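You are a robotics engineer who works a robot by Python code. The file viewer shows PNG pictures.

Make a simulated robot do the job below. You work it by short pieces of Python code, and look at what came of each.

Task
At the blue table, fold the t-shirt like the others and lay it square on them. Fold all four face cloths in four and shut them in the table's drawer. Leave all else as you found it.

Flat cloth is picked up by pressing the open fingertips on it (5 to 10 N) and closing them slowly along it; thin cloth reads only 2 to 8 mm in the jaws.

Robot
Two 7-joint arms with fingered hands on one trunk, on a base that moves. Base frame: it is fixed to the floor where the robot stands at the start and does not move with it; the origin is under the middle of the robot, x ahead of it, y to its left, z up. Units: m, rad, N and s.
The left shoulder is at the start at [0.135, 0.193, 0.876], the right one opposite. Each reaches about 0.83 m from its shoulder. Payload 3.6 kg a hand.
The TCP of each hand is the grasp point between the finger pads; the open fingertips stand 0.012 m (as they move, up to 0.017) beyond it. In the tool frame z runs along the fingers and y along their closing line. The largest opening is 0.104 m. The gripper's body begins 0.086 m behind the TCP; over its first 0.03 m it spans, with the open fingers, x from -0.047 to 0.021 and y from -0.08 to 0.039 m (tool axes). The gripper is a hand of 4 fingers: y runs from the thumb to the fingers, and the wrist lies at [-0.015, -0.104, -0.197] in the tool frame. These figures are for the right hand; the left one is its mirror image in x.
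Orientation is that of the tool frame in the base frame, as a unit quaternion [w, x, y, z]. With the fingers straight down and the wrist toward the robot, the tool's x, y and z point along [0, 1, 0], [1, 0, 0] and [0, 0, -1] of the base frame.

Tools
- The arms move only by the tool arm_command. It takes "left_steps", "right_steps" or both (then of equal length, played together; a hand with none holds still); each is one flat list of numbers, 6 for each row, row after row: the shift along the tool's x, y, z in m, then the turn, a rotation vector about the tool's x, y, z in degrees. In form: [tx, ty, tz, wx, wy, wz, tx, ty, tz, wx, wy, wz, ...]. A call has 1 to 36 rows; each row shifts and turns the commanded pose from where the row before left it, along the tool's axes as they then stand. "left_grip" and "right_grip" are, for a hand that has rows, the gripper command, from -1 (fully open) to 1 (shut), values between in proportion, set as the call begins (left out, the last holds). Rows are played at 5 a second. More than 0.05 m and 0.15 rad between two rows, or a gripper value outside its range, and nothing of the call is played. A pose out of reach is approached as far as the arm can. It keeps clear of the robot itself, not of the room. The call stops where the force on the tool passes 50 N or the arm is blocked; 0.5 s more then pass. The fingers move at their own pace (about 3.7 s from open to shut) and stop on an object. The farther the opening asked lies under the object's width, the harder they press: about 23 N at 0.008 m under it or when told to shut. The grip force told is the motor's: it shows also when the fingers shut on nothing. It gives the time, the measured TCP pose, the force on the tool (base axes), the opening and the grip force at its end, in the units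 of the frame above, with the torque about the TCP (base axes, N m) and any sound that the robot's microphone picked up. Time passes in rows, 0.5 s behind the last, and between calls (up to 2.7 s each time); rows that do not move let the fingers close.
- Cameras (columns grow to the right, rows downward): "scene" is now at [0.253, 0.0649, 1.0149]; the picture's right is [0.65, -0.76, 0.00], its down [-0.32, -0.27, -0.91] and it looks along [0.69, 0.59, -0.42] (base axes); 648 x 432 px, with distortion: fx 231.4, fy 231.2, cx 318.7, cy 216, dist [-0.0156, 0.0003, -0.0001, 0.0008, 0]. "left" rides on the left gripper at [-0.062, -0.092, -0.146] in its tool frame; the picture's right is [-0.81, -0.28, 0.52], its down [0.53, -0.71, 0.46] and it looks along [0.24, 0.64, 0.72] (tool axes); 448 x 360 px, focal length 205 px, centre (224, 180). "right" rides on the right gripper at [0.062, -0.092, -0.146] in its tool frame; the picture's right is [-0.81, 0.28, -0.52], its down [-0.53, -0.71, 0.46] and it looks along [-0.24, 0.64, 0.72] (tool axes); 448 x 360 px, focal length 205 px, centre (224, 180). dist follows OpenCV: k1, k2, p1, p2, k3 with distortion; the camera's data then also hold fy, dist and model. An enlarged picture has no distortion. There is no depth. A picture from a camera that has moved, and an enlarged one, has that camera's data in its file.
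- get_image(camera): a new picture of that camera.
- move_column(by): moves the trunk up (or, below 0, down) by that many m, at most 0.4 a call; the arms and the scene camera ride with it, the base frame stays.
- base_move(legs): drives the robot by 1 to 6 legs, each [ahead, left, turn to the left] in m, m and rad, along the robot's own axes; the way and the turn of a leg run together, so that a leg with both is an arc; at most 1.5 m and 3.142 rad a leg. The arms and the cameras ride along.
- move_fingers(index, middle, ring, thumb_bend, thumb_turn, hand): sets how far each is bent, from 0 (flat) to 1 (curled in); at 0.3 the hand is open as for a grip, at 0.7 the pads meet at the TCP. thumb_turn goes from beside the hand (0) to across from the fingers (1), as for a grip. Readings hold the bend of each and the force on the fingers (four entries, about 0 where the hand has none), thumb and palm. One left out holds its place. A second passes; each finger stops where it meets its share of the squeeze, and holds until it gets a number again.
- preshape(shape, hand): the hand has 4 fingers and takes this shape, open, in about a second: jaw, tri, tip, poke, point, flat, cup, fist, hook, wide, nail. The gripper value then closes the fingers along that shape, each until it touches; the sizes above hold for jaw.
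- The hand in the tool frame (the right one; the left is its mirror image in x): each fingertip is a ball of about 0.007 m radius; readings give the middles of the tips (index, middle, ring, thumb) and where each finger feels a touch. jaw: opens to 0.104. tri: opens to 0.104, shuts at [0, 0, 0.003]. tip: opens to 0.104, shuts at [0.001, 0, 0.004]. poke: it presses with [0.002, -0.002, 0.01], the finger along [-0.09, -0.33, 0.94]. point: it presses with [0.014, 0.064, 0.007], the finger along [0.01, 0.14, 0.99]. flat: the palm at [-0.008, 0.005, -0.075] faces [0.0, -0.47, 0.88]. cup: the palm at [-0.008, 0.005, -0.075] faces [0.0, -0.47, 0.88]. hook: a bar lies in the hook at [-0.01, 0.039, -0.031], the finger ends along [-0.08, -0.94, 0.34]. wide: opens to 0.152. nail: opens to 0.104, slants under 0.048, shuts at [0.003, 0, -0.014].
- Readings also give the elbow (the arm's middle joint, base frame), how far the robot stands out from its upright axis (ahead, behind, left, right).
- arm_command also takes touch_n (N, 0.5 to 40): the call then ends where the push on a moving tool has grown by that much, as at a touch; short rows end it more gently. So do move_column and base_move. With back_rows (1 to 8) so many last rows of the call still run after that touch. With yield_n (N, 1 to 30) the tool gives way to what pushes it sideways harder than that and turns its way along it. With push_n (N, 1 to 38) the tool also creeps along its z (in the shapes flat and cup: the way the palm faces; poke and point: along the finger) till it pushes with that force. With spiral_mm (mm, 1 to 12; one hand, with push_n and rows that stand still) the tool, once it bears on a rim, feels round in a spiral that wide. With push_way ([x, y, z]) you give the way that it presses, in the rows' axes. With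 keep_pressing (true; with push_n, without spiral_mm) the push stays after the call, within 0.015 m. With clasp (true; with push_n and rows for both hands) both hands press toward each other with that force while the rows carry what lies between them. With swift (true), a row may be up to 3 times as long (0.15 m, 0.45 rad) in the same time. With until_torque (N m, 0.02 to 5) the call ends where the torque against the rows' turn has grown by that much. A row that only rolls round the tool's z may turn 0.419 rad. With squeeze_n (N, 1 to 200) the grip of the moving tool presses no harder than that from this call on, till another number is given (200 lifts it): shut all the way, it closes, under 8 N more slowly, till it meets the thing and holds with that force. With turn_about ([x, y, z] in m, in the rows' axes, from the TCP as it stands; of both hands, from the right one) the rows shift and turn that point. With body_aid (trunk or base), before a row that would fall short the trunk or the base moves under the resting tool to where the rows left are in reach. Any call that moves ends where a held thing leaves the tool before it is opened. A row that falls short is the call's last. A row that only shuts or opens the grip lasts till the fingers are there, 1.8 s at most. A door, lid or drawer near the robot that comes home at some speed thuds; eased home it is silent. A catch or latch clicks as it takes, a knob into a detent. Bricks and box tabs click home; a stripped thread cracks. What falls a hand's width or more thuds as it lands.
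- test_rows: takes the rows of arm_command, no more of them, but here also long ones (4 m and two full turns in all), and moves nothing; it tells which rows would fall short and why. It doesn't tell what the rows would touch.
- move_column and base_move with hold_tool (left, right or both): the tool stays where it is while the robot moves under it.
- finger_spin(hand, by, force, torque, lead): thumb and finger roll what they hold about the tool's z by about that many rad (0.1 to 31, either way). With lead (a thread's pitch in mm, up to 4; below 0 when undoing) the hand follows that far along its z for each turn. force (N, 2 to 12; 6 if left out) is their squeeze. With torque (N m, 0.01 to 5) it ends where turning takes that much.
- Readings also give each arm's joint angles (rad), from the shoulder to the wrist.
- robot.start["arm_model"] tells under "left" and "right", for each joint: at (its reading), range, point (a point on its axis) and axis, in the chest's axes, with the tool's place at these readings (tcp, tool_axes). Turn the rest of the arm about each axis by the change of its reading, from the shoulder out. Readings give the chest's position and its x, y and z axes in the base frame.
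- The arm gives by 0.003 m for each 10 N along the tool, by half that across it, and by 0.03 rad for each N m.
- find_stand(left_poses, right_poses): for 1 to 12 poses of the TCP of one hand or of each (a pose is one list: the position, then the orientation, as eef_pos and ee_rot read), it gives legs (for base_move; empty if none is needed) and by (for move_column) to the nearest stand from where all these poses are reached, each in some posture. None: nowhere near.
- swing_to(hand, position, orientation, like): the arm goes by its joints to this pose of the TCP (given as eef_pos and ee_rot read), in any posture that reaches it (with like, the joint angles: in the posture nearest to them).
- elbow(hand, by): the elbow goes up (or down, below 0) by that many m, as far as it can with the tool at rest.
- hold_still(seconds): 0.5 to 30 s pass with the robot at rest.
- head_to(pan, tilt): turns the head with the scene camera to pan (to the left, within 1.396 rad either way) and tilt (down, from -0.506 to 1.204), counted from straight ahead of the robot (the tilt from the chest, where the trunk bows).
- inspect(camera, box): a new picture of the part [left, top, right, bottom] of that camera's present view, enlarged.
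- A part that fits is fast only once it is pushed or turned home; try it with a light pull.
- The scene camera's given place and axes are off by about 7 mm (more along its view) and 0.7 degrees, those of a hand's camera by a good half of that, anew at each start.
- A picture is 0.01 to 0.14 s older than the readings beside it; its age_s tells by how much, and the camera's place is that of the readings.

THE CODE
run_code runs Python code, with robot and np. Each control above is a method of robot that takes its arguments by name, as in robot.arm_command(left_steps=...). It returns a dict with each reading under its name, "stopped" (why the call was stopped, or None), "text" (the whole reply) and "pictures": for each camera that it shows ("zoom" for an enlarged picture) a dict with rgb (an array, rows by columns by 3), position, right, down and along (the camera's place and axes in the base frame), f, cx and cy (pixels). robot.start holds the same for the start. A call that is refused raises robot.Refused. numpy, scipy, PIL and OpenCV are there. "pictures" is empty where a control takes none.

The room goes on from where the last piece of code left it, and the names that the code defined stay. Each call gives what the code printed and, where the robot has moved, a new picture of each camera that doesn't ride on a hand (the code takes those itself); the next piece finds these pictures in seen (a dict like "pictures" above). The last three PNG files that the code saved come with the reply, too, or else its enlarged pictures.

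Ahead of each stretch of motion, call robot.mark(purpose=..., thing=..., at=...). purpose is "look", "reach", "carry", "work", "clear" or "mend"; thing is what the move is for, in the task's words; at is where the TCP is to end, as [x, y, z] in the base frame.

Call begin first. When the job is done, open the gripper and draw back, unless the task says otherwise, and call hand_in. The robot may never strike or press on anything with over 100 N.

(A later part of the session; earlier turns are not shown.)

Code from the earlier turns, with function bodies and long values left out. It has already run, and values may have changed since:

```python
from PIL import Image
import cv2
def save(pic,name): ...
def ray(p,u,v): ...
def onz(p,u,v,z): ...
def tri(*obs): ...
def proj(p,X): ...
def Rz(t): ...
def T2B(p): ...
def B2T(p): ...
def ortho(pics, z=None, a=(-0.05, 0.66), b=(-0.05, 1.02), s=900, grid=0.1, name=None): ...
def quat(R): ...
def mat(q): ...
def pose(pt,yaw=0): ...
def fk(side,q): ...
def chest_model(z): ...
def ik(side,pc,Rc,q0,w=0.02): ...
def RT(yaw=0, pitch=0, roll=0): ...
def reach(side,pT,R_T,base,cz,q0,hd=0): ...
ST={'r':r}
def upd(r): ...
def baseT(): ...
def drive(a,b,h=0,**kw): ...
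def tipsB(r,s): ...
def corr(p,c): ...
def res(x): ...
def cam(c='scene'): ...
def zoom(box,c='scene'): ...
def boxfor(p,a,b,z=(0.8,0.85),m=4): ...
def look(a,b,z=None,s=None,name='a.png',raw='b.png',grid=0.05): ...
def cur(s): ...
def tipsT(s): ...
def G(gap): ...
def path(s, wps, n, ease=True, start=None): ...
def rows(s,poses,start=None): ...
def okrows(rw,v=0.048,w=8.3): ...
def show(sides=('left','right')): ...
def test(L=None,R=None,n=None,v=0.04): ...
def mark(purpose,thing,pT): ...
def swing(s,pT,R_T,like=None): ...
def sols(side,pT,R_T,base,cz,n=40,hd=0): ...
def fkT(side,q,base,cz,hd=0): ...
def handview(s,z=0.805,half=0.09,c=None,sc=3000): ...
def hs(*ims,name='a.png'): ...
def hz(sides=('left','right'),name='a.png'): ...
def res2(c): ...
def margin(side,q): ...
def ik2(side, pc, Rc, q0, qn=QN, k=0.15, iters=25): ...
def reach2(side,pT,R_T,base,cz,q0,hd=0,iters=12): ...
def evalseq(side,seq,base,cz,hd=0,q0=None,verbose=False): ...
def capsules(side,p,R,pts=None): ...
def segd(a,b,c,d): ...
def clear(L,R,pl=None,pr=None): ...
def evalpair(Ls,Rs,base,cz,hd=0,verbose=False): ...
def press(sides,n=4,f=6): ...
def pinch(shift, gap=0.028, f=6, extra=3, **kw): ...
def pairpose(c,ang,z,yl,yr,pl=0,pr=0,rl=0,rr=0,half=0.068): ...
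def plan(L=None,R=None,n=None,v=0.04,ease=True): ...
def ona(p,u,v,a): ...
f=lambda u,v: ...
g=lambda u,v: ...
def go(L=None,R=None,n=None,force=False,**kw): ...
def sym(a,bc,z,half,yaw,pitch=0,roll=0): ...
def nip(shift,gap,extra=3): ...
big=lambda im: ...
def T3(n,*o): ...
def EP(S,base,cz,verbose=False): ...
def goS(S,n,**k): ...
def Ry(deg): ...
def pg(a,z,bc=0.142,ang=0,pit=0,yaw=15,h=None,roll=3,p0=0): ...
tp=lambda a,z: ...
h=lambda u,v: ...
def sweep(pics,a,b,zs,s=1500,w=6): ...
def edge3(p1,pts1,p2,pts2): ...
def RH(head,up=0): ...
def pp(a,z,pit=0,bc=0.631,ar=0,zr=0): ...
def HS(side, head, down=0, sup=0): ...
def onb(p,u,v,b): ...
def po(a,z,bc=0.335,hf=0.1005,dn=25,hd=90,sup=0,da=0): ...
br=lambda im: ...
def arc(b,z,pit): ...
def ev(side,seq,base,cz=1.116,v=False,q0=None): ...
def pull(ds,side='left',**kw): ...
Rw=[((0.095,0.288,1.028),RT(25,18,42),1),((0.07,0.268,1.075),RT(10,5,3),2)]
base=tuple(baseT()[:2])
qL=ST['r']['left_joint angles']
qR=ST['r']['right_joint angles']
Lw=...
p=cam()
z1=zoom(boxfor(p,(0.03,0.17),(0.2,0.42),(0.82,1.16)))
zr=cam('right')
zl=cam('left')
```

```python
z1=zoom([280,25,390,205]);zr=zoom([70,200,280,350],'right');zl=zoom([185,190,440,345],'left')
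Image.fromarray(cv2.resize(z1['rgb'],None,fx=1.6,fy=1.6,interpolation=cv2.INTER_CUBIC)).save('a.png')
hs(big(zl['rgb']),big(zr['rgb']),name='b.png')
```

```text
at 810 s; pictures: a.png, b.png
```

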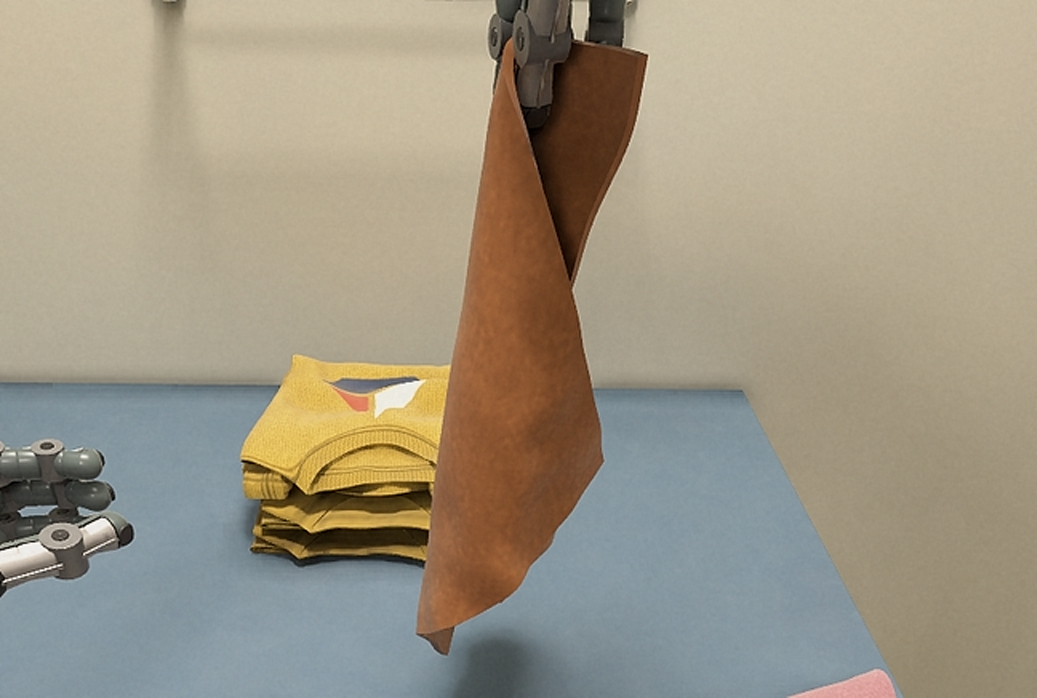

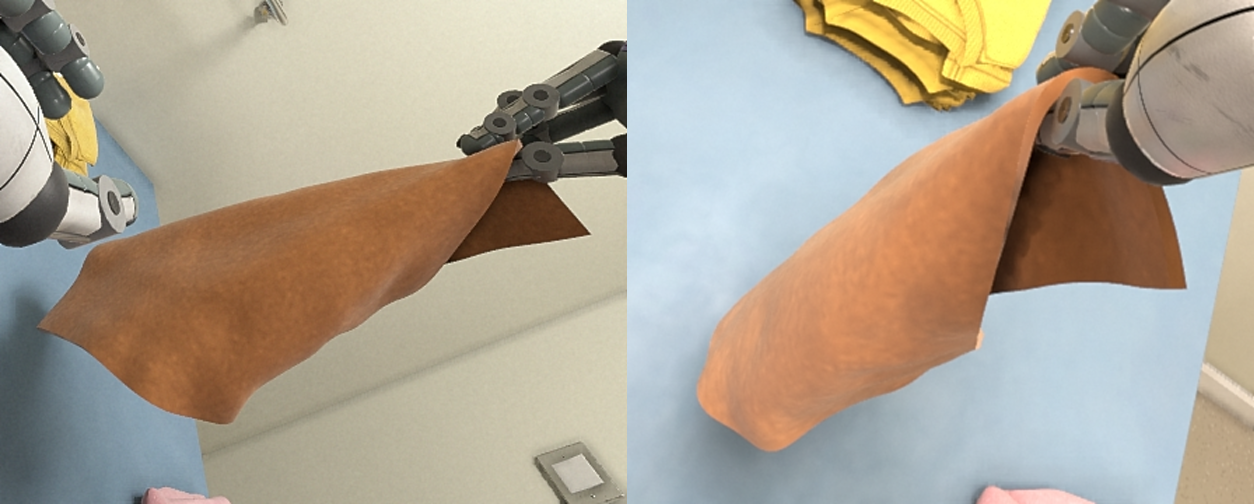

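```python
T3('A',(z1,*h(603,460)),(zr,*g(978,345)))
T3('A?',(z1,*h(603,460)),(zl,*f(232,423)))
T3('D',(z1,*h(445,655)),(zl,*f(38,327)))
T3('B',(z1,*h(645,55)),(zl,*f(590,236)),(zr,*g(1186,288)))
T3('x',(z1,*h(417,633)),(zl,*f(88,255)))
print('edge BA');edge3(z1,[h(520,110),h(545,200),h(572,290),h(585,370),h(598,430)],zr,[g(1060,85),g(1035,130),g(1015,205),g(995,280),g(985,315),g(978,345)])
print('edge BA (left)');edge3(z1,[h(520,110),h(545,200),h(572,290),h(585,370),h(598,430)],zl,[f(520,145),f(495,205),f(448,262),f(390,302),f(330,338),f(255,390),f(232,423)])
print('edge AD');edge3(z1,[h(575,505),h(545,550),h(520,590),h(470,615)],zl,[f(232,423),f(180,415),f(130,390),f(80,345),f(38,327)])
```

```text
A [0.106 0.237 0.992] [0.0003, 0.0003]
A? [0.086 0.241 0.966] [0.0327, 0.0327]
D [0.136 0.316 0.837] [0.0004, 0.0004]
B [0.087 0.246 1.157] [0.0007, 0.002, 0.0024]
x [0.136 0.337 0.883] [0.0217, 0.0217]
edge BA
   [0.104 0.289 1.138] [0.0, 0.0] 47
   [0.098 0.277 1.109] [0.0, 0.0] 88
   [0.088 0.264 1.079] [0.0, 0.0] 144
   [0.099 0.253 1.04 ] [0.0, 0.0] 158
   [0.103 0.242 1.009] [0.0, 0.0] 186
edge BA (left)
   [0.106 0.289 1.138] [0.0, 0.0] 20
   [0.096 0.278 1.11 ] [0.0002, 0.0002] 49
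   [0.093 0.264 1.077] [0.0001, 0.0001] 79
   [0.093 0.254 1.043] [0.0001, 0.0001] 108
   [0.095 0.244 1.013] [0.0001, 0.0001] 131
edge AD
   [0.077 0.253 0.959] [0.0213, 0.0213] 0
   [0.064 0.267 0.954] [0.0101, 0.0101] 0
   [0.052 0.28  0.951] [0.0002, 0.0002] 0
   [0.049 0.304 0.938] [0.0, 0.0] 41
at 810 s; pictures: none, as the robot has not moved
```

```python
base=tuple(baseT()[:2]);qL=ST['r']['left_joint angles'];qR=ST['r']['right_joint angles']
for b_ in (0.28,0.2):
  for R_ in [(0,10,-40),(0,30,-40),(-20,30,-40),(0,50,-40),(20,30,-45),(-30,10,-40),(-30,50,-30)]:
    print(b_,R_,ev('right',[((0.12,(b_+0.285)/2,1.15),RT(R_[0]/2+5,R_[1]/2+4,R_[2]/2)),((0.12,b_,1.15),RT(*R_))],base,q0=qR),RT(*R_)[:,2].round(2))
for b_ in (0.32,0.24):
  print(b_,[ev('left',[((0.06,0.4,1.0),HS('left',(hd+64)/2)),((0.09,b_,1.0),HS('left',hd))],base,q0=qL) for hd in (70,45,20,0,-15)])
```

```text
0.28 (0, 10, -40) 0.14 [ 0.13 -0.64 -0.75]
0.28 (0, 30, -40) 0.09 [ 0.38 -0.64 -0.66]
0.28 (-20, 30, -40) 0.03 [ 0.14 -0.74 -0.66]
0.28 (0, 50, -40) 0.05 [ 0.59 -0.64 -0.49]
0.28 (20, 30, -45) 0.23 [ 0.57 -0.54 -0.61]
0.28 (-30, 10, -40) -0.03 [-0.21 -0.62 -0.75]
0.28 (-30, 50, -30) 0.03 [ 0.32 -0.76 -0.56]
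0.2 (0, 10, -40) 0.15 [ 0.13 -0.64 -0.75]
0.2 (0, 30, -40) 0.1 [ 0.38 -0.64 -0.66]
0.2 (-20, 30, -40) 0.03 [ 0.14 -0.74 -0.66]
0.2 (0, 50, -40) 0.03 [ 0.59 -0.64 -0.49]
0.2 (20, 30, -45) 0.29 [ 0.57 -0.54 -0.61]
0.2 (-30, 10, -40) 0.03 [-0.21 -0.62 -0.75]
0.2 (-30, 50, -30) 0.05 [ 0.32 -0.76 -0.56]
0.32 [0.33, 0.23, 0.19, 0.07, 0.03]
0.24 [0.33, 0.23, 0.19, 0.04, -0.25]
at 810 s; pictures: none, as the robot has not moved
```

```python
Rw=[((0.12,0.255,1.15),RT(10,22,-42))]
test(R=Rw)
mark('mend','orange face cloth',Rw[-1][0])
go(R=Rw,n=8)
def tv(a=(0.03,0.17),b=(0.18,0.40),z=(0.82,1.16)):
    global z1,zl,zr
    p=cam();z1=zoom(boxfor(p,a,b,z));zr=cam('right');zl=cam('left')
    Image.fromarray(cv2.resize(z1['rgb'],None,fx=1.6,fy=1.6,interpolation=cv2.INTER_CUBIC)).save('a.png')
    hs(big(zl['rgb']),big(zr['rgb']),name='b.png')
tv()
```

```text
every row is in reach
right fingertips at the last pose, as now bent (base frame): [[0.773, 0.482, 1.145], [0.774, 0.467, 1.156], [0.771, 0.454, 1.168], [0.763, 0.472, 1.144]]
right p [0.1196 0.2554 1.1505] z [ 0.4  -0.61 -0.68] y [0.91 0.16 0.38] F [ 1.5  0.4 -0.9] gap 0.0 gf 23.0 ff [0.0, 0.0, 0.1, 0.1, 0.0, 0.1] q [ 2.72  0.26 -1.81  1.64  0.9  -1.67  0.99]
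['t: 812.1', "right joints allow a turn about the tool's z of: [1.571, -1.92]"]
at 812 s; pictures: scene, a.png, b.png
```

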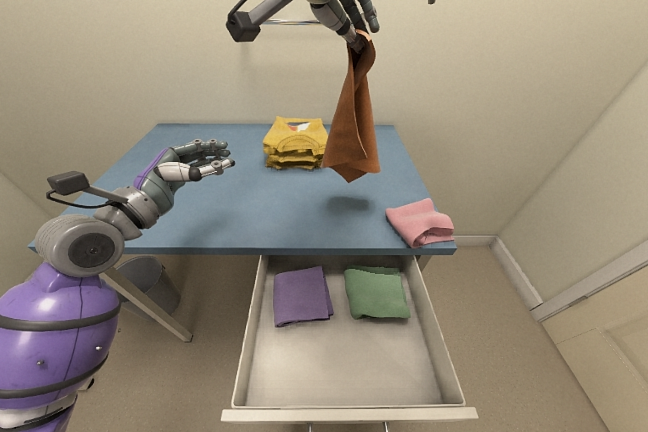

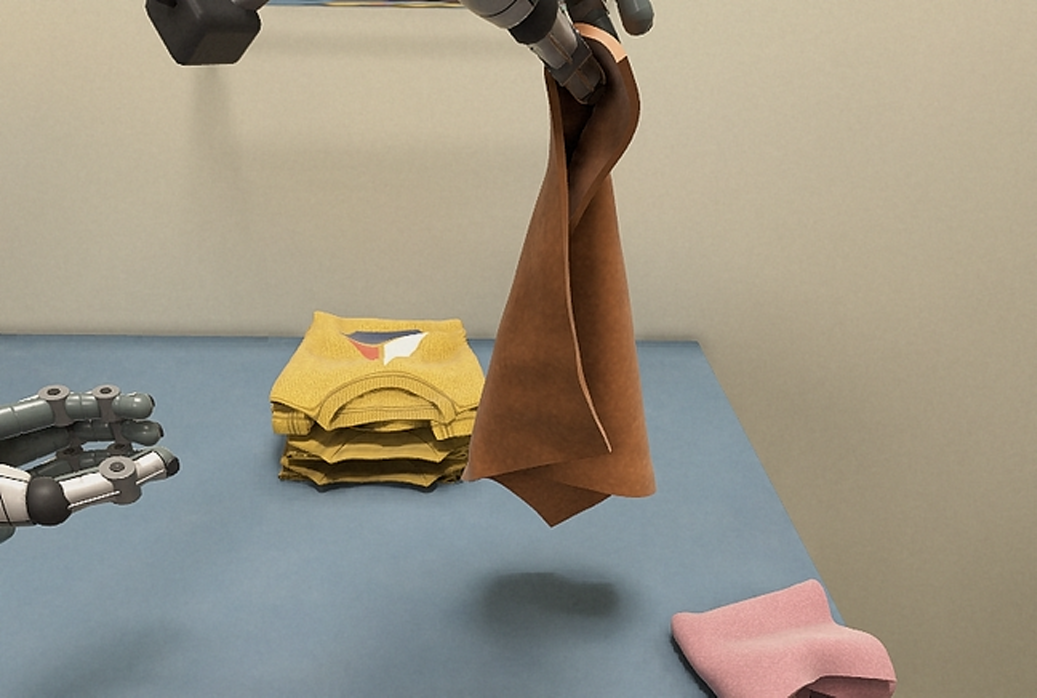

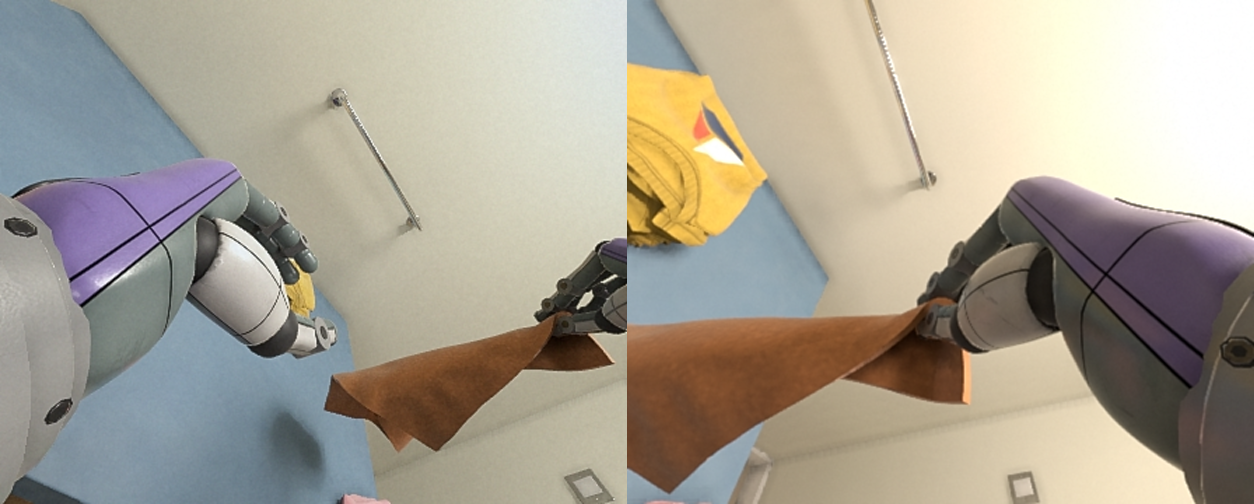

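```python
T3('A',(z1,*h(610,452)),(zl,*f(438,450)),(zr,*g(690,490)))
T3('lobe',(z1,*h(465,480)),(zl,*f(332,378)))
T3('D',(z1,*h(552,527)),(zl,*f(325,409)))
T3('C?',(z1,*h(650,495)),(zl,*f(402,450)))
print('edge BA');edge3(z1,[h(563,150),h(568,220),h(569,290),h(578,360),h(595,415)],zl,[f(552,340),f(525,367),f(490,400),f(462,425),f(438,450)])
print('edge BA r');edge3(z1,[h(563,150),h(568,220),h(569,290),h(578,360),h(595,415)],zr,[g(915,320),g(880,355),g(842,380),g(790,412),g(735,455),g(690,490)])
print('edge AD');edge3(z1,[h(590,457),h(560,464),h(530,470),h(495,477)],zl,[f(438,450),f(410,437),f(380,420),f(355,398),f(332,378)])
z2=zoom([320,100,395,195]);zl2=zoom([215,230,395,340],'left')
hs(big(z2['rgb']),big(zl2['rgb']),name='c.png')
```

```text
A [0.072 0.219 0.982] [0.0039, 0.0035, 0.0063]
lobe [0.149 0.302 0.906] [0.0005, 0.0005]
D [0.171 0.231 0.848] [0.0003, 0.0003]
C? [0.108 0.181 0.926] [0.0021, 0.0021]
edge BA
   [0.1   0.263 1.121] [0.0, 0.0] 17
   [0.093 0.258 1.094] [0.0, 0.0] 55
   [0.084 0.255 1.064] [0.0, 0.0] 88
   [0.078 0.246 1.031] [0.0002, 0.0002] 131
   [0.075 0.233 1.001] [0.0, 0.0] 173
edge BA r
   [0.096 0.263 1.123] [0.0001, 0.0001] 33
   [0.085 0.259 1.096] [0.0001, 0.0001] 82
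   [0.074 0.256 1.068] [0.0001, 0.0001] 125
   [0.061 0.249 1.039] [0.0001, 0.0001] 169
   [0.059 0.236 1.01 ] [0.0008, 0.0008] 199
edge AD
   [0.081 0.231 0.97 ] [0.0, 0.0] 28
   [0.079 0.248 0.966] [0.0, 0.0] 45
   [0.076 0.266 0.964] [0.0, 0.0] 61
   [0.075 0.287 0.959] [0.0, 0.0] 83
at 814 s; pictures: c.png
```

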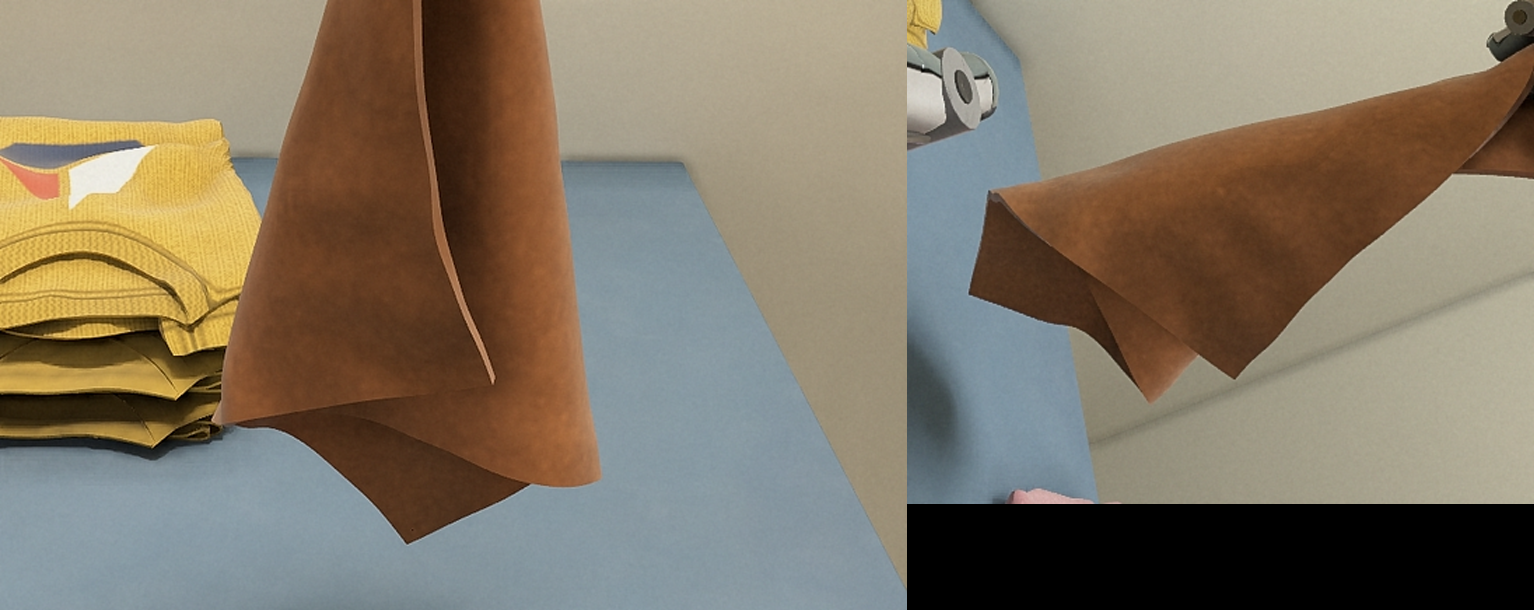

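```python
base=tuple(baseT()[:2]);qL=ST['r']['left_joint angles'];qR=ST['r']['right_joint angles']
P0,R0=cur('right');PL,RL=cur('left')
res=[]
for psi in (-25,-40,-55):
  for a_ in (0.06,0.12,0.17):
    for b_ in (0.20,0.28,0.36):
        P=np.array([a_,b_,1.15]);Rr=Rz(np.radians(psi))@R0
        w,out=evalseq('right',[((P0+P)/2,Rz(np.radians(psi/2))@R0),(P,Rr)],base,1.116,q0=qR)
        N=P+Rz(np.radians(psi))@np.array([-0.028,0.002,-0.128])
        row=[]
        for hd,dn in ((10,0),(25,0),(10,25),(25,25)):
            Rl=HS('left',hd,dn)
            w2,o2=evalseq('left',[((PL+N)/2,HS('left',(hd+64)/2,dn/2)),(N,Rl)],base,1.116,q0=qL)
            row.append((round(float(w2),2),round(float(clear((N,Rl),(P,Rr),o2[-1][1],out[-1][1])),3)))
        print(psi,a_,b_,'R %.2f'%w,out[-1][0].round(1),row)
```

```text
-25 0.06 0.2 R 0.03 [ 2.8  0.2 -2.   1.7  1.2 -2.   1.3] [(0.03, 0.075), (0.17, 0.075), (-0.15, 0.057), (0.05, 0.045)]
-25 0.06 0.28 R 0.03 [ 2.8 -0.1 -2.   1.4  1.2 -2.   1.3] [(0.08, 0.075), (0.12, 0.075), (0.04, 0.054), (0.05, 0.043)]
-25 0.06 0.36 R 0.03 [ 2.8 -0.3 -2.   1.1  1.3 -2.   1.2] [(0.09, 0.075), (0.1, 0.075), (0.03, 0.042), (0.03, 0.03)]
-25 0.12 0.2 R 0.03 [ 2.6  0.2 -1.8  1.4  0.9 -2.   1. ] [(0.12, 0.072), (0.22, 0.068), (0.03, 0.032), (0.03, 0.021)]
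-25 0.12 0.28 R 0.03 [ 2.6 -0.1 -1.8  1.1  0.9 -2.   1. ] [(0.14, 0.067), (0.22, 0.064), (0.05, 0.027), (0.03, 0.018)]
-25 0.12 0.36 R -0.05 [ 2.5 -0.4 -1.6  0.7  0.6 -2.   0.8] [(0.16, 0.042), (0.2, 0.039), (0.06, -0.004), (0.09, 0.001)]
-25 0.17 0.2 R 0.11 [ 2.5  0.1 -1.7  1.1  0.7 -1.9  0.8] [(0.11, 0.058), (0.15, 0.049), (0.03, 0.01), (0.19, 0.007)]
-25 0.17 0.28 R 0.15 [ 2.4 -0.2 -1.6  0.8  0.6 -1.9  0.8] [(0.2, 0.055), (0.19, 0.043), (0.03, 0.005), (0.19, -0.002)]
-25 0.17 0.36 R -0.27 [ 2.5 -0.4 -1.7  0.6  0.7 -1.8  0.8] [(0.22, 0.056), (0.2, 0.046), (0.03, 0.007), (0.25, 0.002)]
-40 0.06 0.2 R 0.03 [ 2.9 -0.  -2.2  1.4  1.4 -2.   1.3] [(0.03, 0.074), (0.17, 0.075), (-0.12, 0.067), (0.05, 0.061)]
-40 0.06 0.28 R 0.03 [ 2.9 -0.3 -2.2  1.1  1.5 -2.   1.3] [(0.08, 0.074), (0.13, 0.075), (0.04, 0.067), (0.05, 0.05)]
-40 0.06 0.36 R -0.30 [ 2.8 -0.4 -2.1  1.   1.5 -2.   1.2] [(0.1, 0.074), (0.1, 0.075), (0.03, 0.047), (0.03, 0.034)]
-40 0.12 0.2 R 0.03 [ 2.7 -0.  -2.1  1.1  1.1 -2.   1.1] [(0.13, 0.074), (0.22, 0.075), (0.03, 0.049), (0.04, 0.039)]
-40 0.12 0.28 R 0.03 [ 2.6 -0.3 -2.   0.6  1.1 -2.   1. ] [(0.15, 0.066), (0.23, 0.053), (0.05, 0.019), (0.04, 0.01)]
-40 0.12 0.36 R -0.40 [ 2.6 -0.4 -1.9  0.7  1.  -2.   1. ] [(0.17, 0.06), (0.21, 0.055), (0.06, 0.015), (0.12, 0.013)]
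-40 0.17 0.2 R 0.09 [ 2.4 -0.2 -1.7  0.6  0.6 -1.9  0.8] [(0.11, 0.066), (0.15, 0.045), (0.04, -0.005), (0.2, -0.005)]
-40 0.17 0.28 R -0.25 [ 2.4 -0.3 -1.7  0.5  0.7 -1.9  0.8] [(0.2, 0.063), (0.19, 0.044), (0.03, 0.011), (0.2, -0.005)]
-40 0.17 0.36 R -1.59 [ 2.4 -0.4 -1.8  0.2  0.7 -1.9  0.8] [(0.21, 0.042), (0.2, 0.045), (0.03, -0.004), (0.25, -0.005)]
-55 0.06 0.2 R 0.03 [ 2.9 -0.2 -2.5  1.1  1.7 -2.   1.3] [(0.04, 0.074), (0.18, 0.074), (-0.09, 0.066), (0.05, 0.067)]
-55 0.06 0.28 R -0.21 [ 2.9 -0.4 -2.4  0.9  1.8 -2.   1.3] [(0.08, 0.074), (0.13, 0.074), (0.04, 0.066), (0.06, 0.049)]
-55 0.06 0.36 R -1.03 [ 2.9 -0.4 -2.5  0.8  2.  -2.   1.3] [(0.1, 0.074), (0.11, 0.074), (0.04, 0.056), (0.03, 0.053)]
-55 0.12 0.2 R 0.03 [ 2.6 -0.3 -2.4  0.5  1.4 -2.   1. ] [(0.14, 0.074), (0.21, 0.06), (0.03, 0.036), (0.06, 0.013)]
-55 0.12 0.28 R -0.41 [ 2.5 -0.4 -2.1  0.5  1.1 -2.   1. ] [(0.16, 0.054), (0.23, 0.04), (0.05, 0.007), (0.06, -0.003)]
-55 0.12 0.36 R -1.75 [ 2.5 -0.4 -2.   0.1  1.  -1.9  0.9] [(0.19, 0.036), (0.22, 0.049), (0.06, -0.009), (0.14, -0.005)]
-55 0.17 0.2 R -0.30 [ 2.5 -0.2 -1.9  0.5  0.8 -2.   0.9] [(0.1, 0.071), (0.15, 0.053), (0.06, -0.004), (0.22, 0.001)]
-55 0.17 0.28 R -0.93 [ 2.4 -0.4 -1.9  0.1  0.8 -1.9  0.8] [(0.19, 0.053), (0.19, 0.036), (0.03, 0.003), (0.22, -0.011)]
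-55 0.17 0.36 R -1.91 [ 2.4 -0.4 -1.8  0.1  0.7 -1.9  0.8] [(0.2, 0.041), (0.2, 0.05), (0.04, -0.004), (0.27, -0.002)]
at 814 s; pictures: none, as the robot has not moved
```

```python
psi=-35;P=np.array([0.15,0.22,1.155]);Rr=Rz(np.radians(psi))@R0
N=P+Rz(np.radians(psi))@np.array([-0.028,0.002,-0.128]);print(N)
Rl=HS('left',15,0)
Lw=[((0.03,0.36,1.012),HS('left',40)),(N-0.085*Rl[:,2],Rl)]
print(ev('right',[((P0+P)/2,Rz(np.radians(psi/2))@R0),(P,Rr)],base,v=True,q0=qR))
print(ev('left',Lw+[(N,Rl)],base,v=True,q0=qL))
test(Lw+[(N,Rl)],[(P,Rr)])
```

```text
[0.1282 0.2377 1.027 ]
   right [0.13 0.24 1.15] m 0.10 [ 2.56  0.12 -1.72  1.35  0.8  -1.91  0.96] el [-0.13  0.12  1.24] wr [-0.    0.38  1.26]
   right [0.15 0.22 1.16] m 0.03 [ 2.51 -0.08 -1.77  0.88  0.77 -1.98  0.9 ] el [-0.13  0.18  1.22] wr [0.06 0.4  1.26]
0.03
   left [0.03 0.36 1.01] m 0.12 [ 0.86  0.4  -0.74  2.39 -0.58 -1.21  2.4 ] el [-0.3   0.62  0.83] wr [-0.19  0.41  1.  ]
   left [0.05 0.26 1.03] m 0.09 [ 1.32 -0.04 -1.22  1.88 -0.93 -1.91  2.62] el [-0.19  0.47  0.89] wr [-0.17  0.21  1.01]
   left [0.13 0.24 1.03] m 0.19 [ 1.5  -0.09 -1.21  1.54 -0.73 -1.78  2.81] el [-0.16  0.46  0.94] wr [-0.09  0.19  1.01]
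0.09
every row is in reach
left fingertips at the last pose, as now bent (base frame): [[0.782, 0.488, 1.033], [0.782, 0.488, 1.016], [0.777, 0.489, 0.999], [0.788, 0.438, 1.027]]
right fingertips at the last pose, as now bent (base frame): [[0.817, 0.457, 1.149], [0.81, 0.444, 1.16], [0.8, 0.435, 1.172], [0.803, 0.454, 1.148]]
at 814 s; pictures: scene
```

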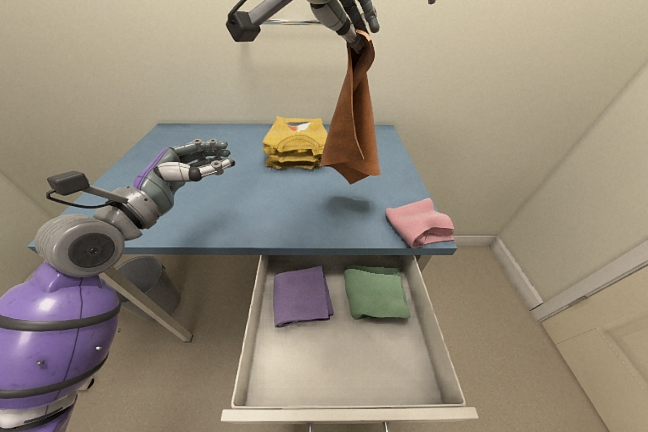

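```python
mark('mend','orange face cloth',N)
Lw=[((0.03,0.37,1.008),HS('left',42)),(N-0.075*Rl[:,2]+[0,0,-0.005],Rl)]
go(Lw,[(P,Rr)],n=14,lg=G(0.04))
tv((0.08,0.2),(0.15,0.3));print(tipsT('left'))
```

```text
left p [0.0553 0.2564 1.0225] z [ 0.97 -0.26  0.  ] y [0.26 0.97 0.  ] F [0.2 0.5 0.5] gap 0.039 gf 0.1 ff [0.0, 0.0, 0.1, 0.0, 0.0, 0.0] q [ 1.3  -0.09 -1.14  1.82 -0.98 -1.82  2.59]
right p [0.1495 0.22   1.1546] z [-0.03 -0.73 -0.69] y [ 0.84 -0.39  0.37] F [ 1.2  0.8 -0.6] gap 0.0 gf 22.6 ff [0.1, 0.0, 0.1, 0.0, 0.0, 0.1] q [ 2.56 -0.09 -1.82  0.84  0.82 -1.95  0.9 ]
['t: 819.5', "left joints allow a turn about the tool's z of: [5.236, -1.047]", "right joints allow a turn about the tool's z of: [0.349, -1.396]"]
[[0.0661 0.2819 1.0285]
 [0.0669 0.2805 1.0114]
 [0.0626 0.2833 0.9942]
 [0.05   0.2284 1.0229]]
at 820 s; pictures: scene, a.png, b.png
```

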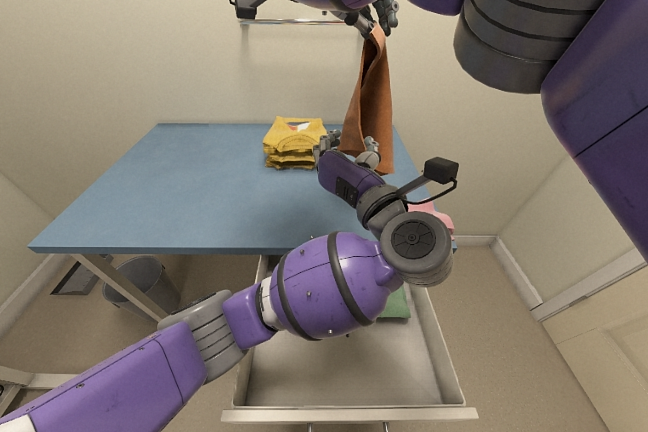

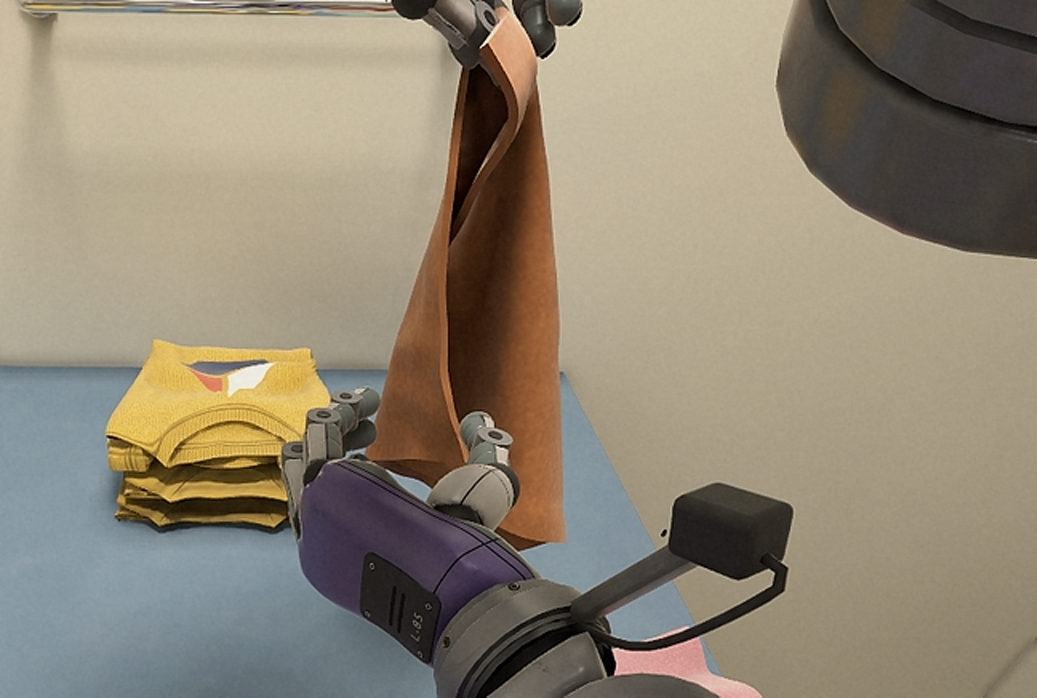

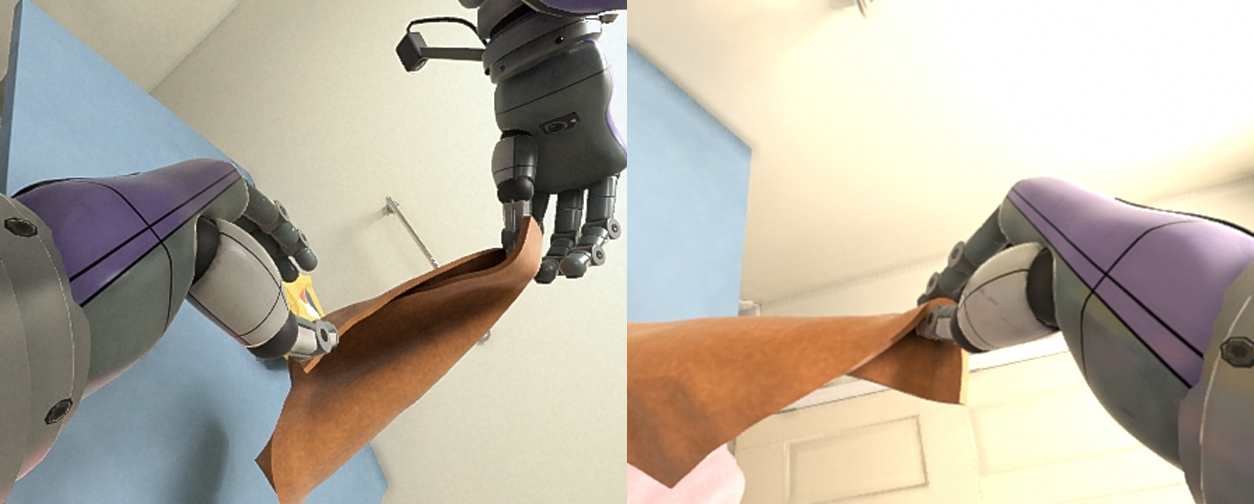

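```python
T3('A',(zl,*f(306,370)),(zr,*g(676,490)))
print('edge BA');edge3(z1,[h(448,200),h(443,270),h(444,340),h(450,395),h(460,435)],zl,[f(500,250),f(450,263),f(400,287),f(360,315),f(335,340),f(306,370)])
print('edge BA r');edge3(z1,[h(448,200),h(443,270),h(444,340),h(450,395),h(460,435)],zr,[g(915,320),g(880,355),g(842,378),g(785,410),g(725,450),g(676,490)])
z2=zoom([325,100,400,185]);zl2=zoom([170,180,310,300],'left')
hs(big(z2['rgb']),big(zl2['rgb']),name='c.png')
```

```text
A [0.086 0.223 0.987] [0.0017, 0.0017]
edge BA
   [0.114 0.246 1.105] [0.0, 0.0] 43
   [0.105 0.246 1.078] [0.0, 0.0] 71
   [0.095 0.242 1.049] [0.0, 0.0] 105
   [0.09  0.236 1.023] [0.0, 0.0] 143
   [0.083 0.229 1.005] [0.0001, 0.0001] 174
edge BA r
   [0.124 0.244 1.102] [0.0001, 0.0001] 81
   [0.116 0.244 1.074] [0.0001, 0.0001] 116
   [0.107 0.24  1.044] [0.0002, 0.0002] 148
   [0.097 0.235 1.019] [0.0, 0.0] 174
   [0.091 0.228 1.   ] [0.0, 0.0] 190
at 820 s; pictures: c.png
```

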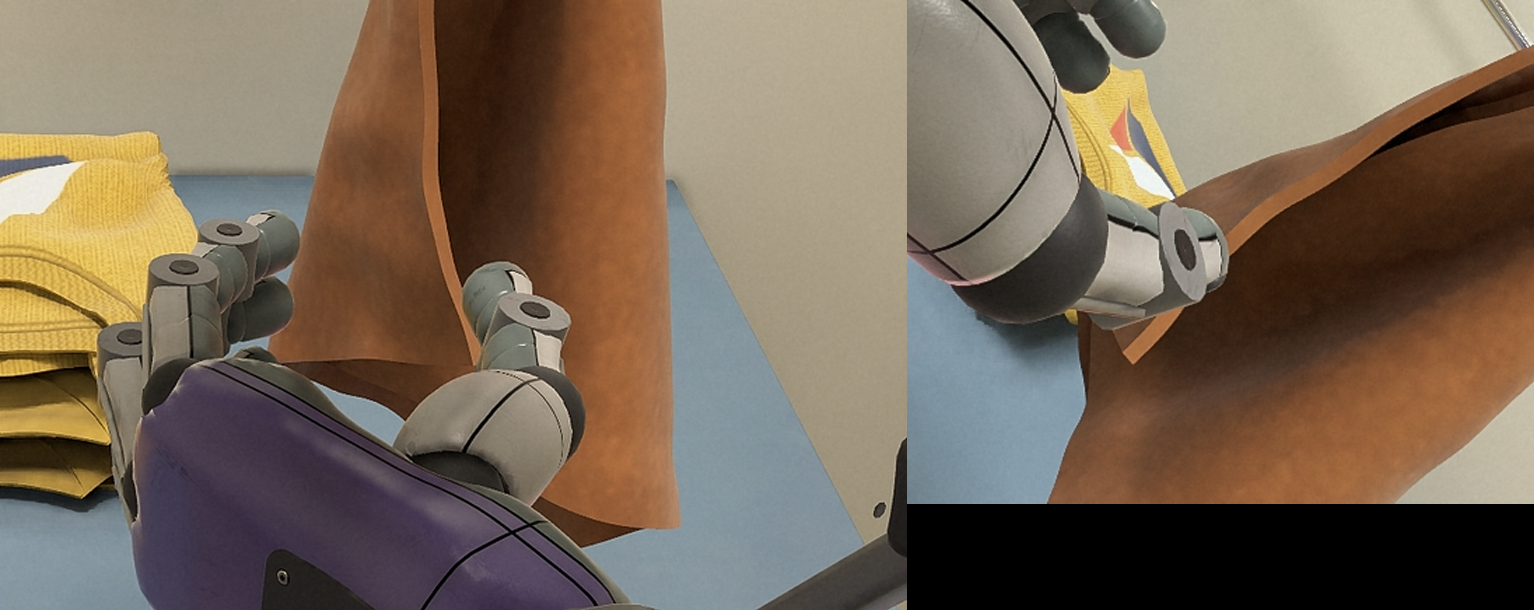

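```python
N=np.array([0.118,0.239,1.024])
mark('mend','orange face cloth',N)
go(L=[(N,HS('left',13,3))],n=5,quiet=True)
r=upd(robot.arm_command(left_steps=[0.]*6*9,left_grip=1));show()
tv((0.08,0.2),(0.15,0.3));print(tipsT('left'))
```

```text
left p [0.1182 0.2396 1.0234] z [ 0.97 -0.23 -0.05] y [ 0.23  0.97 -0.  ] F [-0.1  0.3  0.3] gap 0.0 gf 23.4 ff [0.0, 0.0, 0.0, 0.0, 0.1, 0.0] q [ 1.55 -0.11 -1.22  1.54 -0.68 -1.85  2.78]
right p [0.1496 0.2198 1.1546] z [-0.03 -0.73 -0.69] y [ 0.84 -0.39  0.37] F [ 1.4  0.4 -0.5] gap 0.0 gf 22.6 ff [0.0, 0.1, 0.0, 0.1, 0.1, 0.0] q [ 2.56 -0.09 -1.82  0.85  0.82 -1.94  0.9 ]
['t: 824.9', "left joints allow a turn about the tool's z of: [3.84, -0.873]"]
[[0.1226 0.2407 1.0296]
 [0.1222 0.2409 1.0129]
 [0.1167 0.2401 0.9955]
 [0.1205 0.2294 1.0237]]
at 825 s; pictures: scene, a.png, b.png
```

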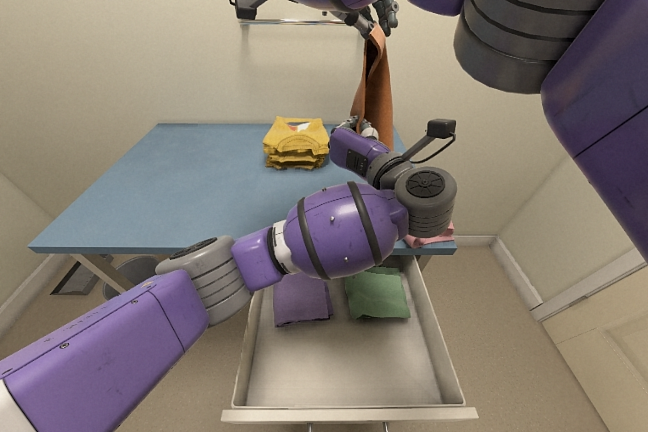

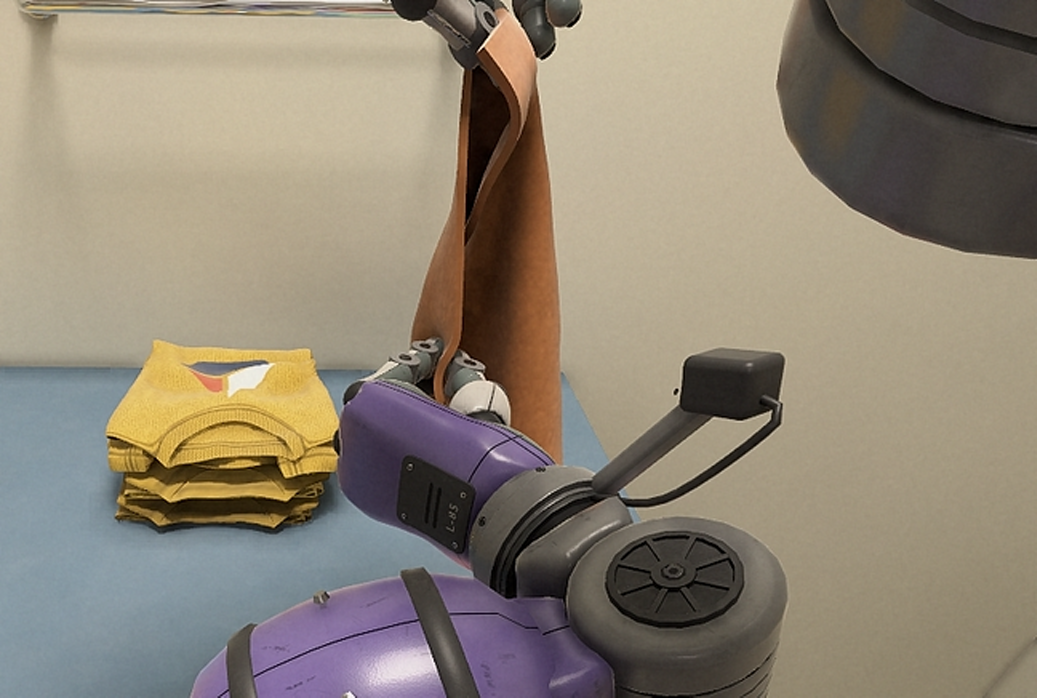

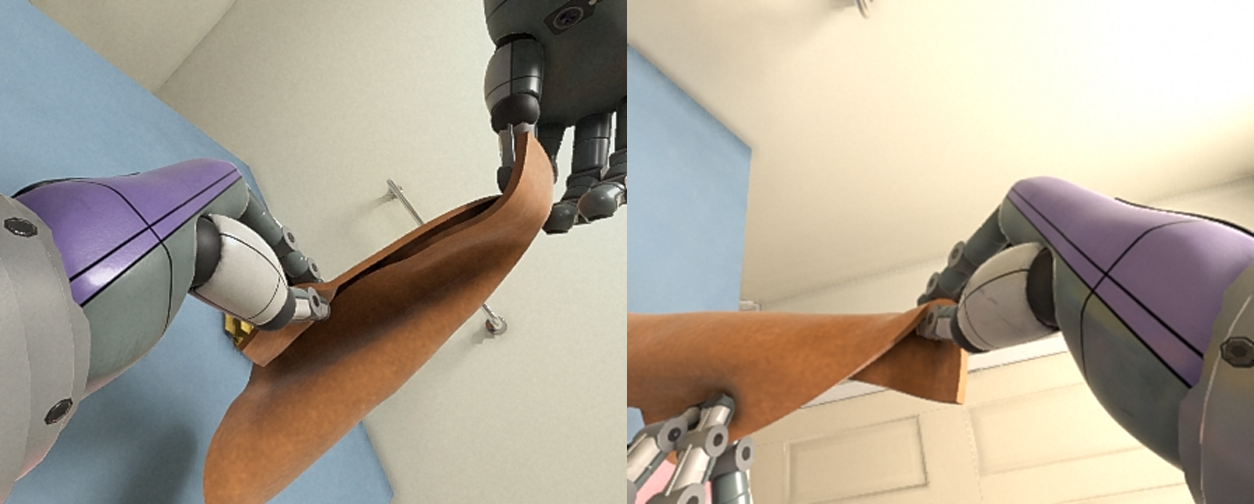

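```python
base=tuple(baseT()[:2]);qL=ST['r']['left_joint angles'];qR=ST['r']['right_joint angles']
Lw=[((0.105,0.305,1.022),HS('left',55,10),1),((0.092,0.372,1.035),RT(-10,25,-42),2),((0.07,0.404,1.075),RT(-10,5,-3),3)]
Rw=[((0.122,0.262,1.148),RT(8,12,-20),1),((0.098,0.268,1.118),RT(10,7,-5),2),((0.07,0.268,1.075),RT(10,5,3),3)]
pl=path('left',Lw,24);pr=path('right',Rw,24)
wl,ol=evalseq('left',pl,base,1.116,q0=qL);wr,orr=evalseq('right',pr,base,1.116,q0=qR);print(wl,wr)
print([round(float(np.linalg.norm(a[0]-b[0])),3) for a,b in zip(pl,pr)]);print([round(float(clear(a,b,x[1],y[1])),3) for a,b,x,y in zip(pl,pr,ol,orr)])
print(np.array([o[0] for o in ol])[::3].round(2));print(np.array([o[1][3] for o in ol])[::3].round(2))
kw=plan(Lw,Rw,24);print(len(kw['left_steps'])//6, robot.test_rows(**kw)['text'])
```

```text
0.17938298310766654 0.03175706479880702
[0.136, 0.136, 0.136, 0.136, 0.136, 0.135, 0.134, 0.134, 0.134, 0.135, 0.134, 0.134, 0.133, 0.133, 0.133, 0.133, 0.132, 0.132, 0.133, 0.133, 0.134, 0.135, 0.135, 0.136]
[0.048, 0.049, 0.052, 0.056, 0.062, 0.069, 0.079, 0.078, 0.079, 0.08, 0.08, 0.079, 0.079, 0.078, 0.077, 0.077, 0.071, 0.056, 0.043, 0.033, 0.025, 0.019, 0.014, 0.009]
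[[ 1.49 -0.07 -1.21  1.61 -0.68 -1.83  2.76]
 [ 1.51  0.09 -1.24  1.79 -0.55 -1.75  2.75]
 [ 1.56  0.35 -1.25  2.01 -0.32 -1.52  2.75]
 [ 1.66  0.71 -1.27  2.11 -0.01 -1.02  2.66]
 [ 1.88  0.95 -1.37  2.04  0.48 -0.51  1.93]
 [ 2.05  0.95 -1.33  1.97  1.15 -0.71  1.09]
 [ 2.15  0.84 -1.26  1.93  1.2  -1.15  1.02]
 [ 2.21  0.74 -1.24  1.88  1.21 -1.39  0.99]]
[[-0.16  0.47  0.94]
 [-0.15  0.51  0.94]
 [-0.15  0.59  0.96]
 [-0.18  0.7   1.  ]
 [-0.22  0.75  1.07]
 [-0.21  0.75  1.1 ]
 [-0.19  0.73  1.13]
 [-0.17  0.7   1.14]]
32 every row is in reach
left fingertips at the last pose, as now bent (base frame): [[0.665, 0.587, 1.072], [0.662, 0.602, 1.072], [0.655, 0.619, 1.075], [0.654, 0.589, 1.071]]
right fingertips at the last pose, as now bent (base frame): [[0.718, 0.478, 1.071], [0.726, 0.461, 1.071], [0.731, 0.444, 1.073], [0.71, 0.465, 1.07]]
at 826 s; pictures: scene
```

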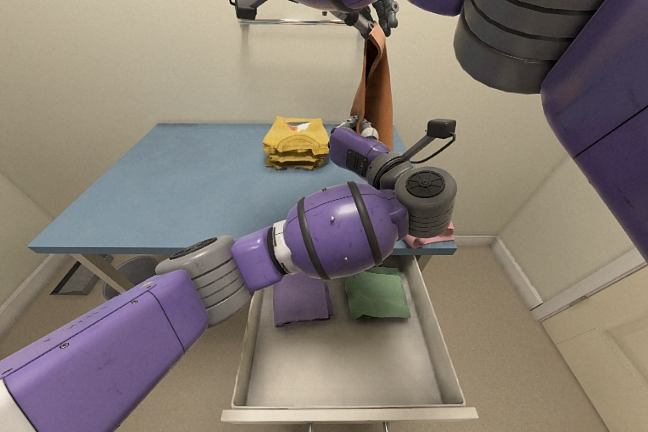

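```python
Lw=[((0.105,0.305,1.022),HS('left',55,10),1.15),((0.092,0.372,1.035),RT(-16,25,-42),2.1),((0.07,0.404,1.075),RT(-15,5,-5),3)]
Rw=[((0.122,0.262,1.148),RT(8,12,-20),1.15),((0.098,0.268,1.118),RT(14,7,-4),2.1),((0.07,0.268,1.075),RT(15,5,5),3)]
mark('work','orange face cloth',(0.07,0.404,1.075))
go(Lw,Rw,n=26)
tv((0.0,0.12),(0.18,0.5),(0.8,1.1))
```

```text
left p [0.0699 0.403  1.0757] z [ 0.06 -0.11 -0.99] y [ 0.96 -0.26  0.09] F [ 0.1 -0.2  0.1] gap 0.0 gf 23.1 ff [0.0, 0.1, 0.0, 0.0, 0.1, 0.0] q [ 2.67  0.72 -1.76  1.81  1.49 -1.1   0.93]
right p [0.0708 0.2682 1.0737] z [ 0.07  0.11 -0.99] y [0.96 0.26 0.1 ] F [-0.1  0.4 -0.3] gap 0.0 gf 23.4 ff [0.1, 0.0, 0.0, 0.0, 0.0, 0.0] q [ 2.26  0.64 -1.22  1.8   1.23 -1.44  0.91]
['t: 834.0', "left joints allow a turn about the tool's z of: [2.094, -2.269]", "right joints allow a turn about the tool's z of: [2.269, -2.094]"]
at 834 s; pictures: scene, a.png, b.png
```

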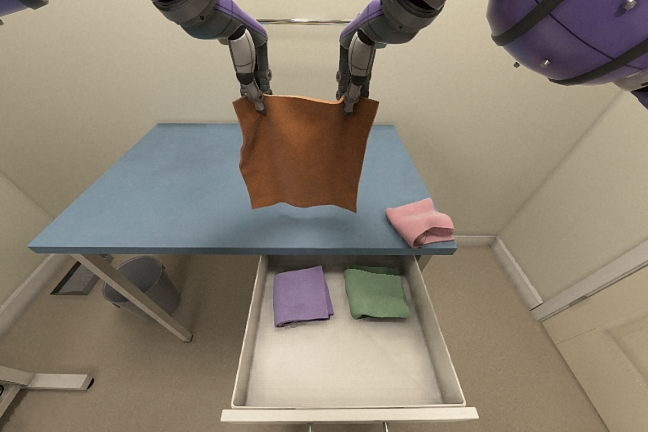

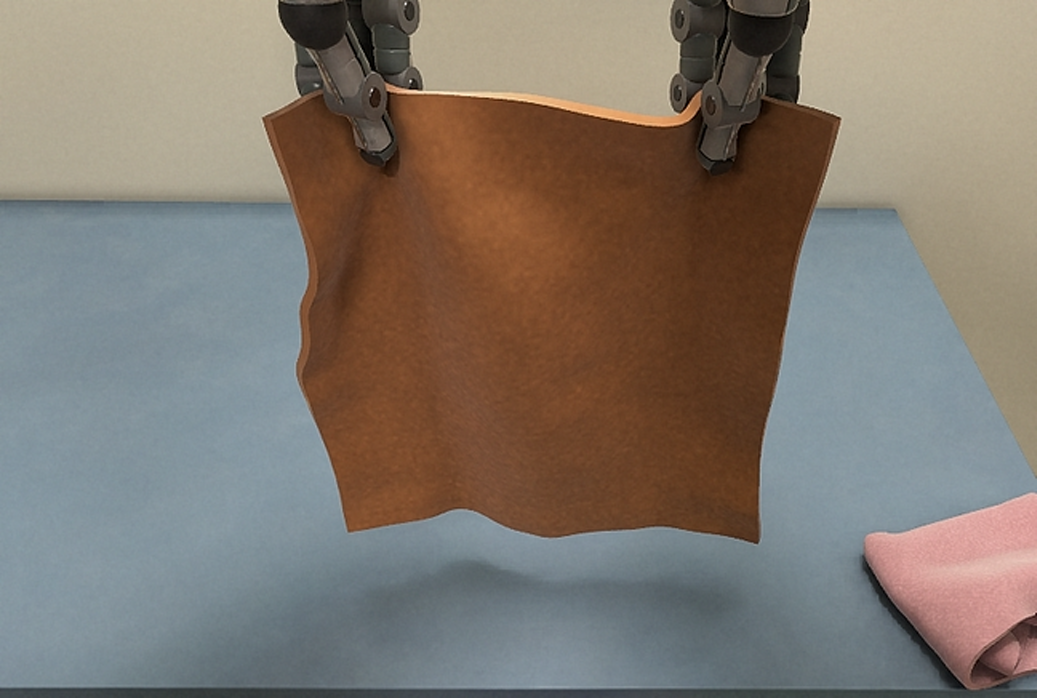

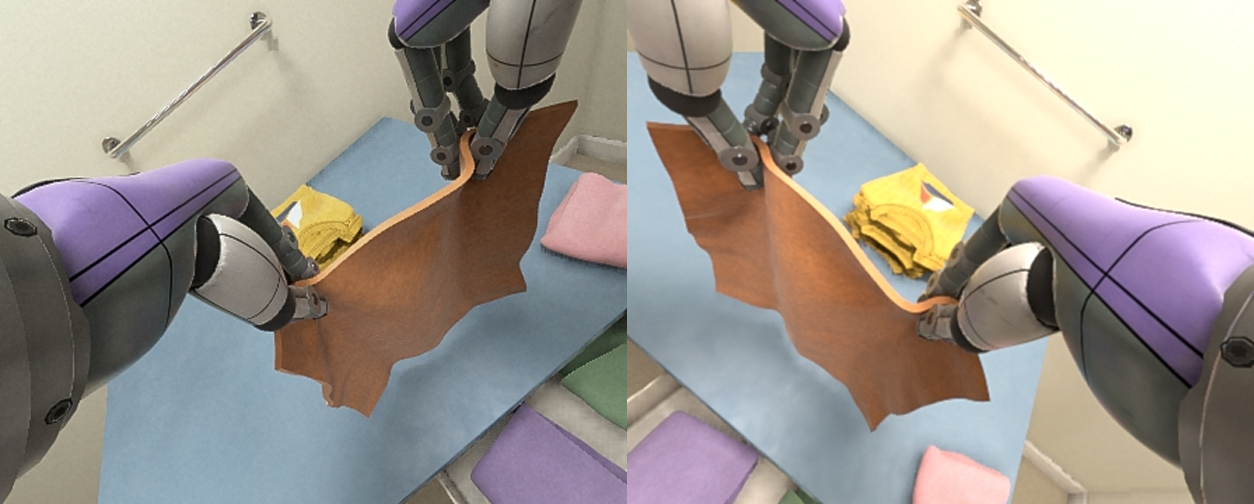

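```python
T3('C',(z1,*h(759,543)),(zl,*f(526,291)),(zr,*g(873,431)))
T3('D',(z1,*h(347,532)),(zl,*f(371,417)),(zr,*g(716,291)))
T3('A',(z1,*h(265,119)),(zr,*g(648,122)))
T3('B',(z1,*h(838,119)),(zl,*f(577,100)),(zr,*g(989,400)))
T3('mid bottom',(z1,*h(550,537)),(zl,*f(440,340)))
```

```text
C [0.064 0.222 0.849] [0.0018, 0.0023, 0.0006]
D [0.064 0.455 0.857] [0.0016, 0.0014, 0.0009]
A [0.031 0.434 1.093] [0.0002, 0.0002]
B [0.041 0.227 1.091] [0.0002, 0.0028, 0.0027]
mid bottom [0.086 0.338 0.835] [0.005, 0.005]
at 834 s; pictures: none, as the robot has not moved
```

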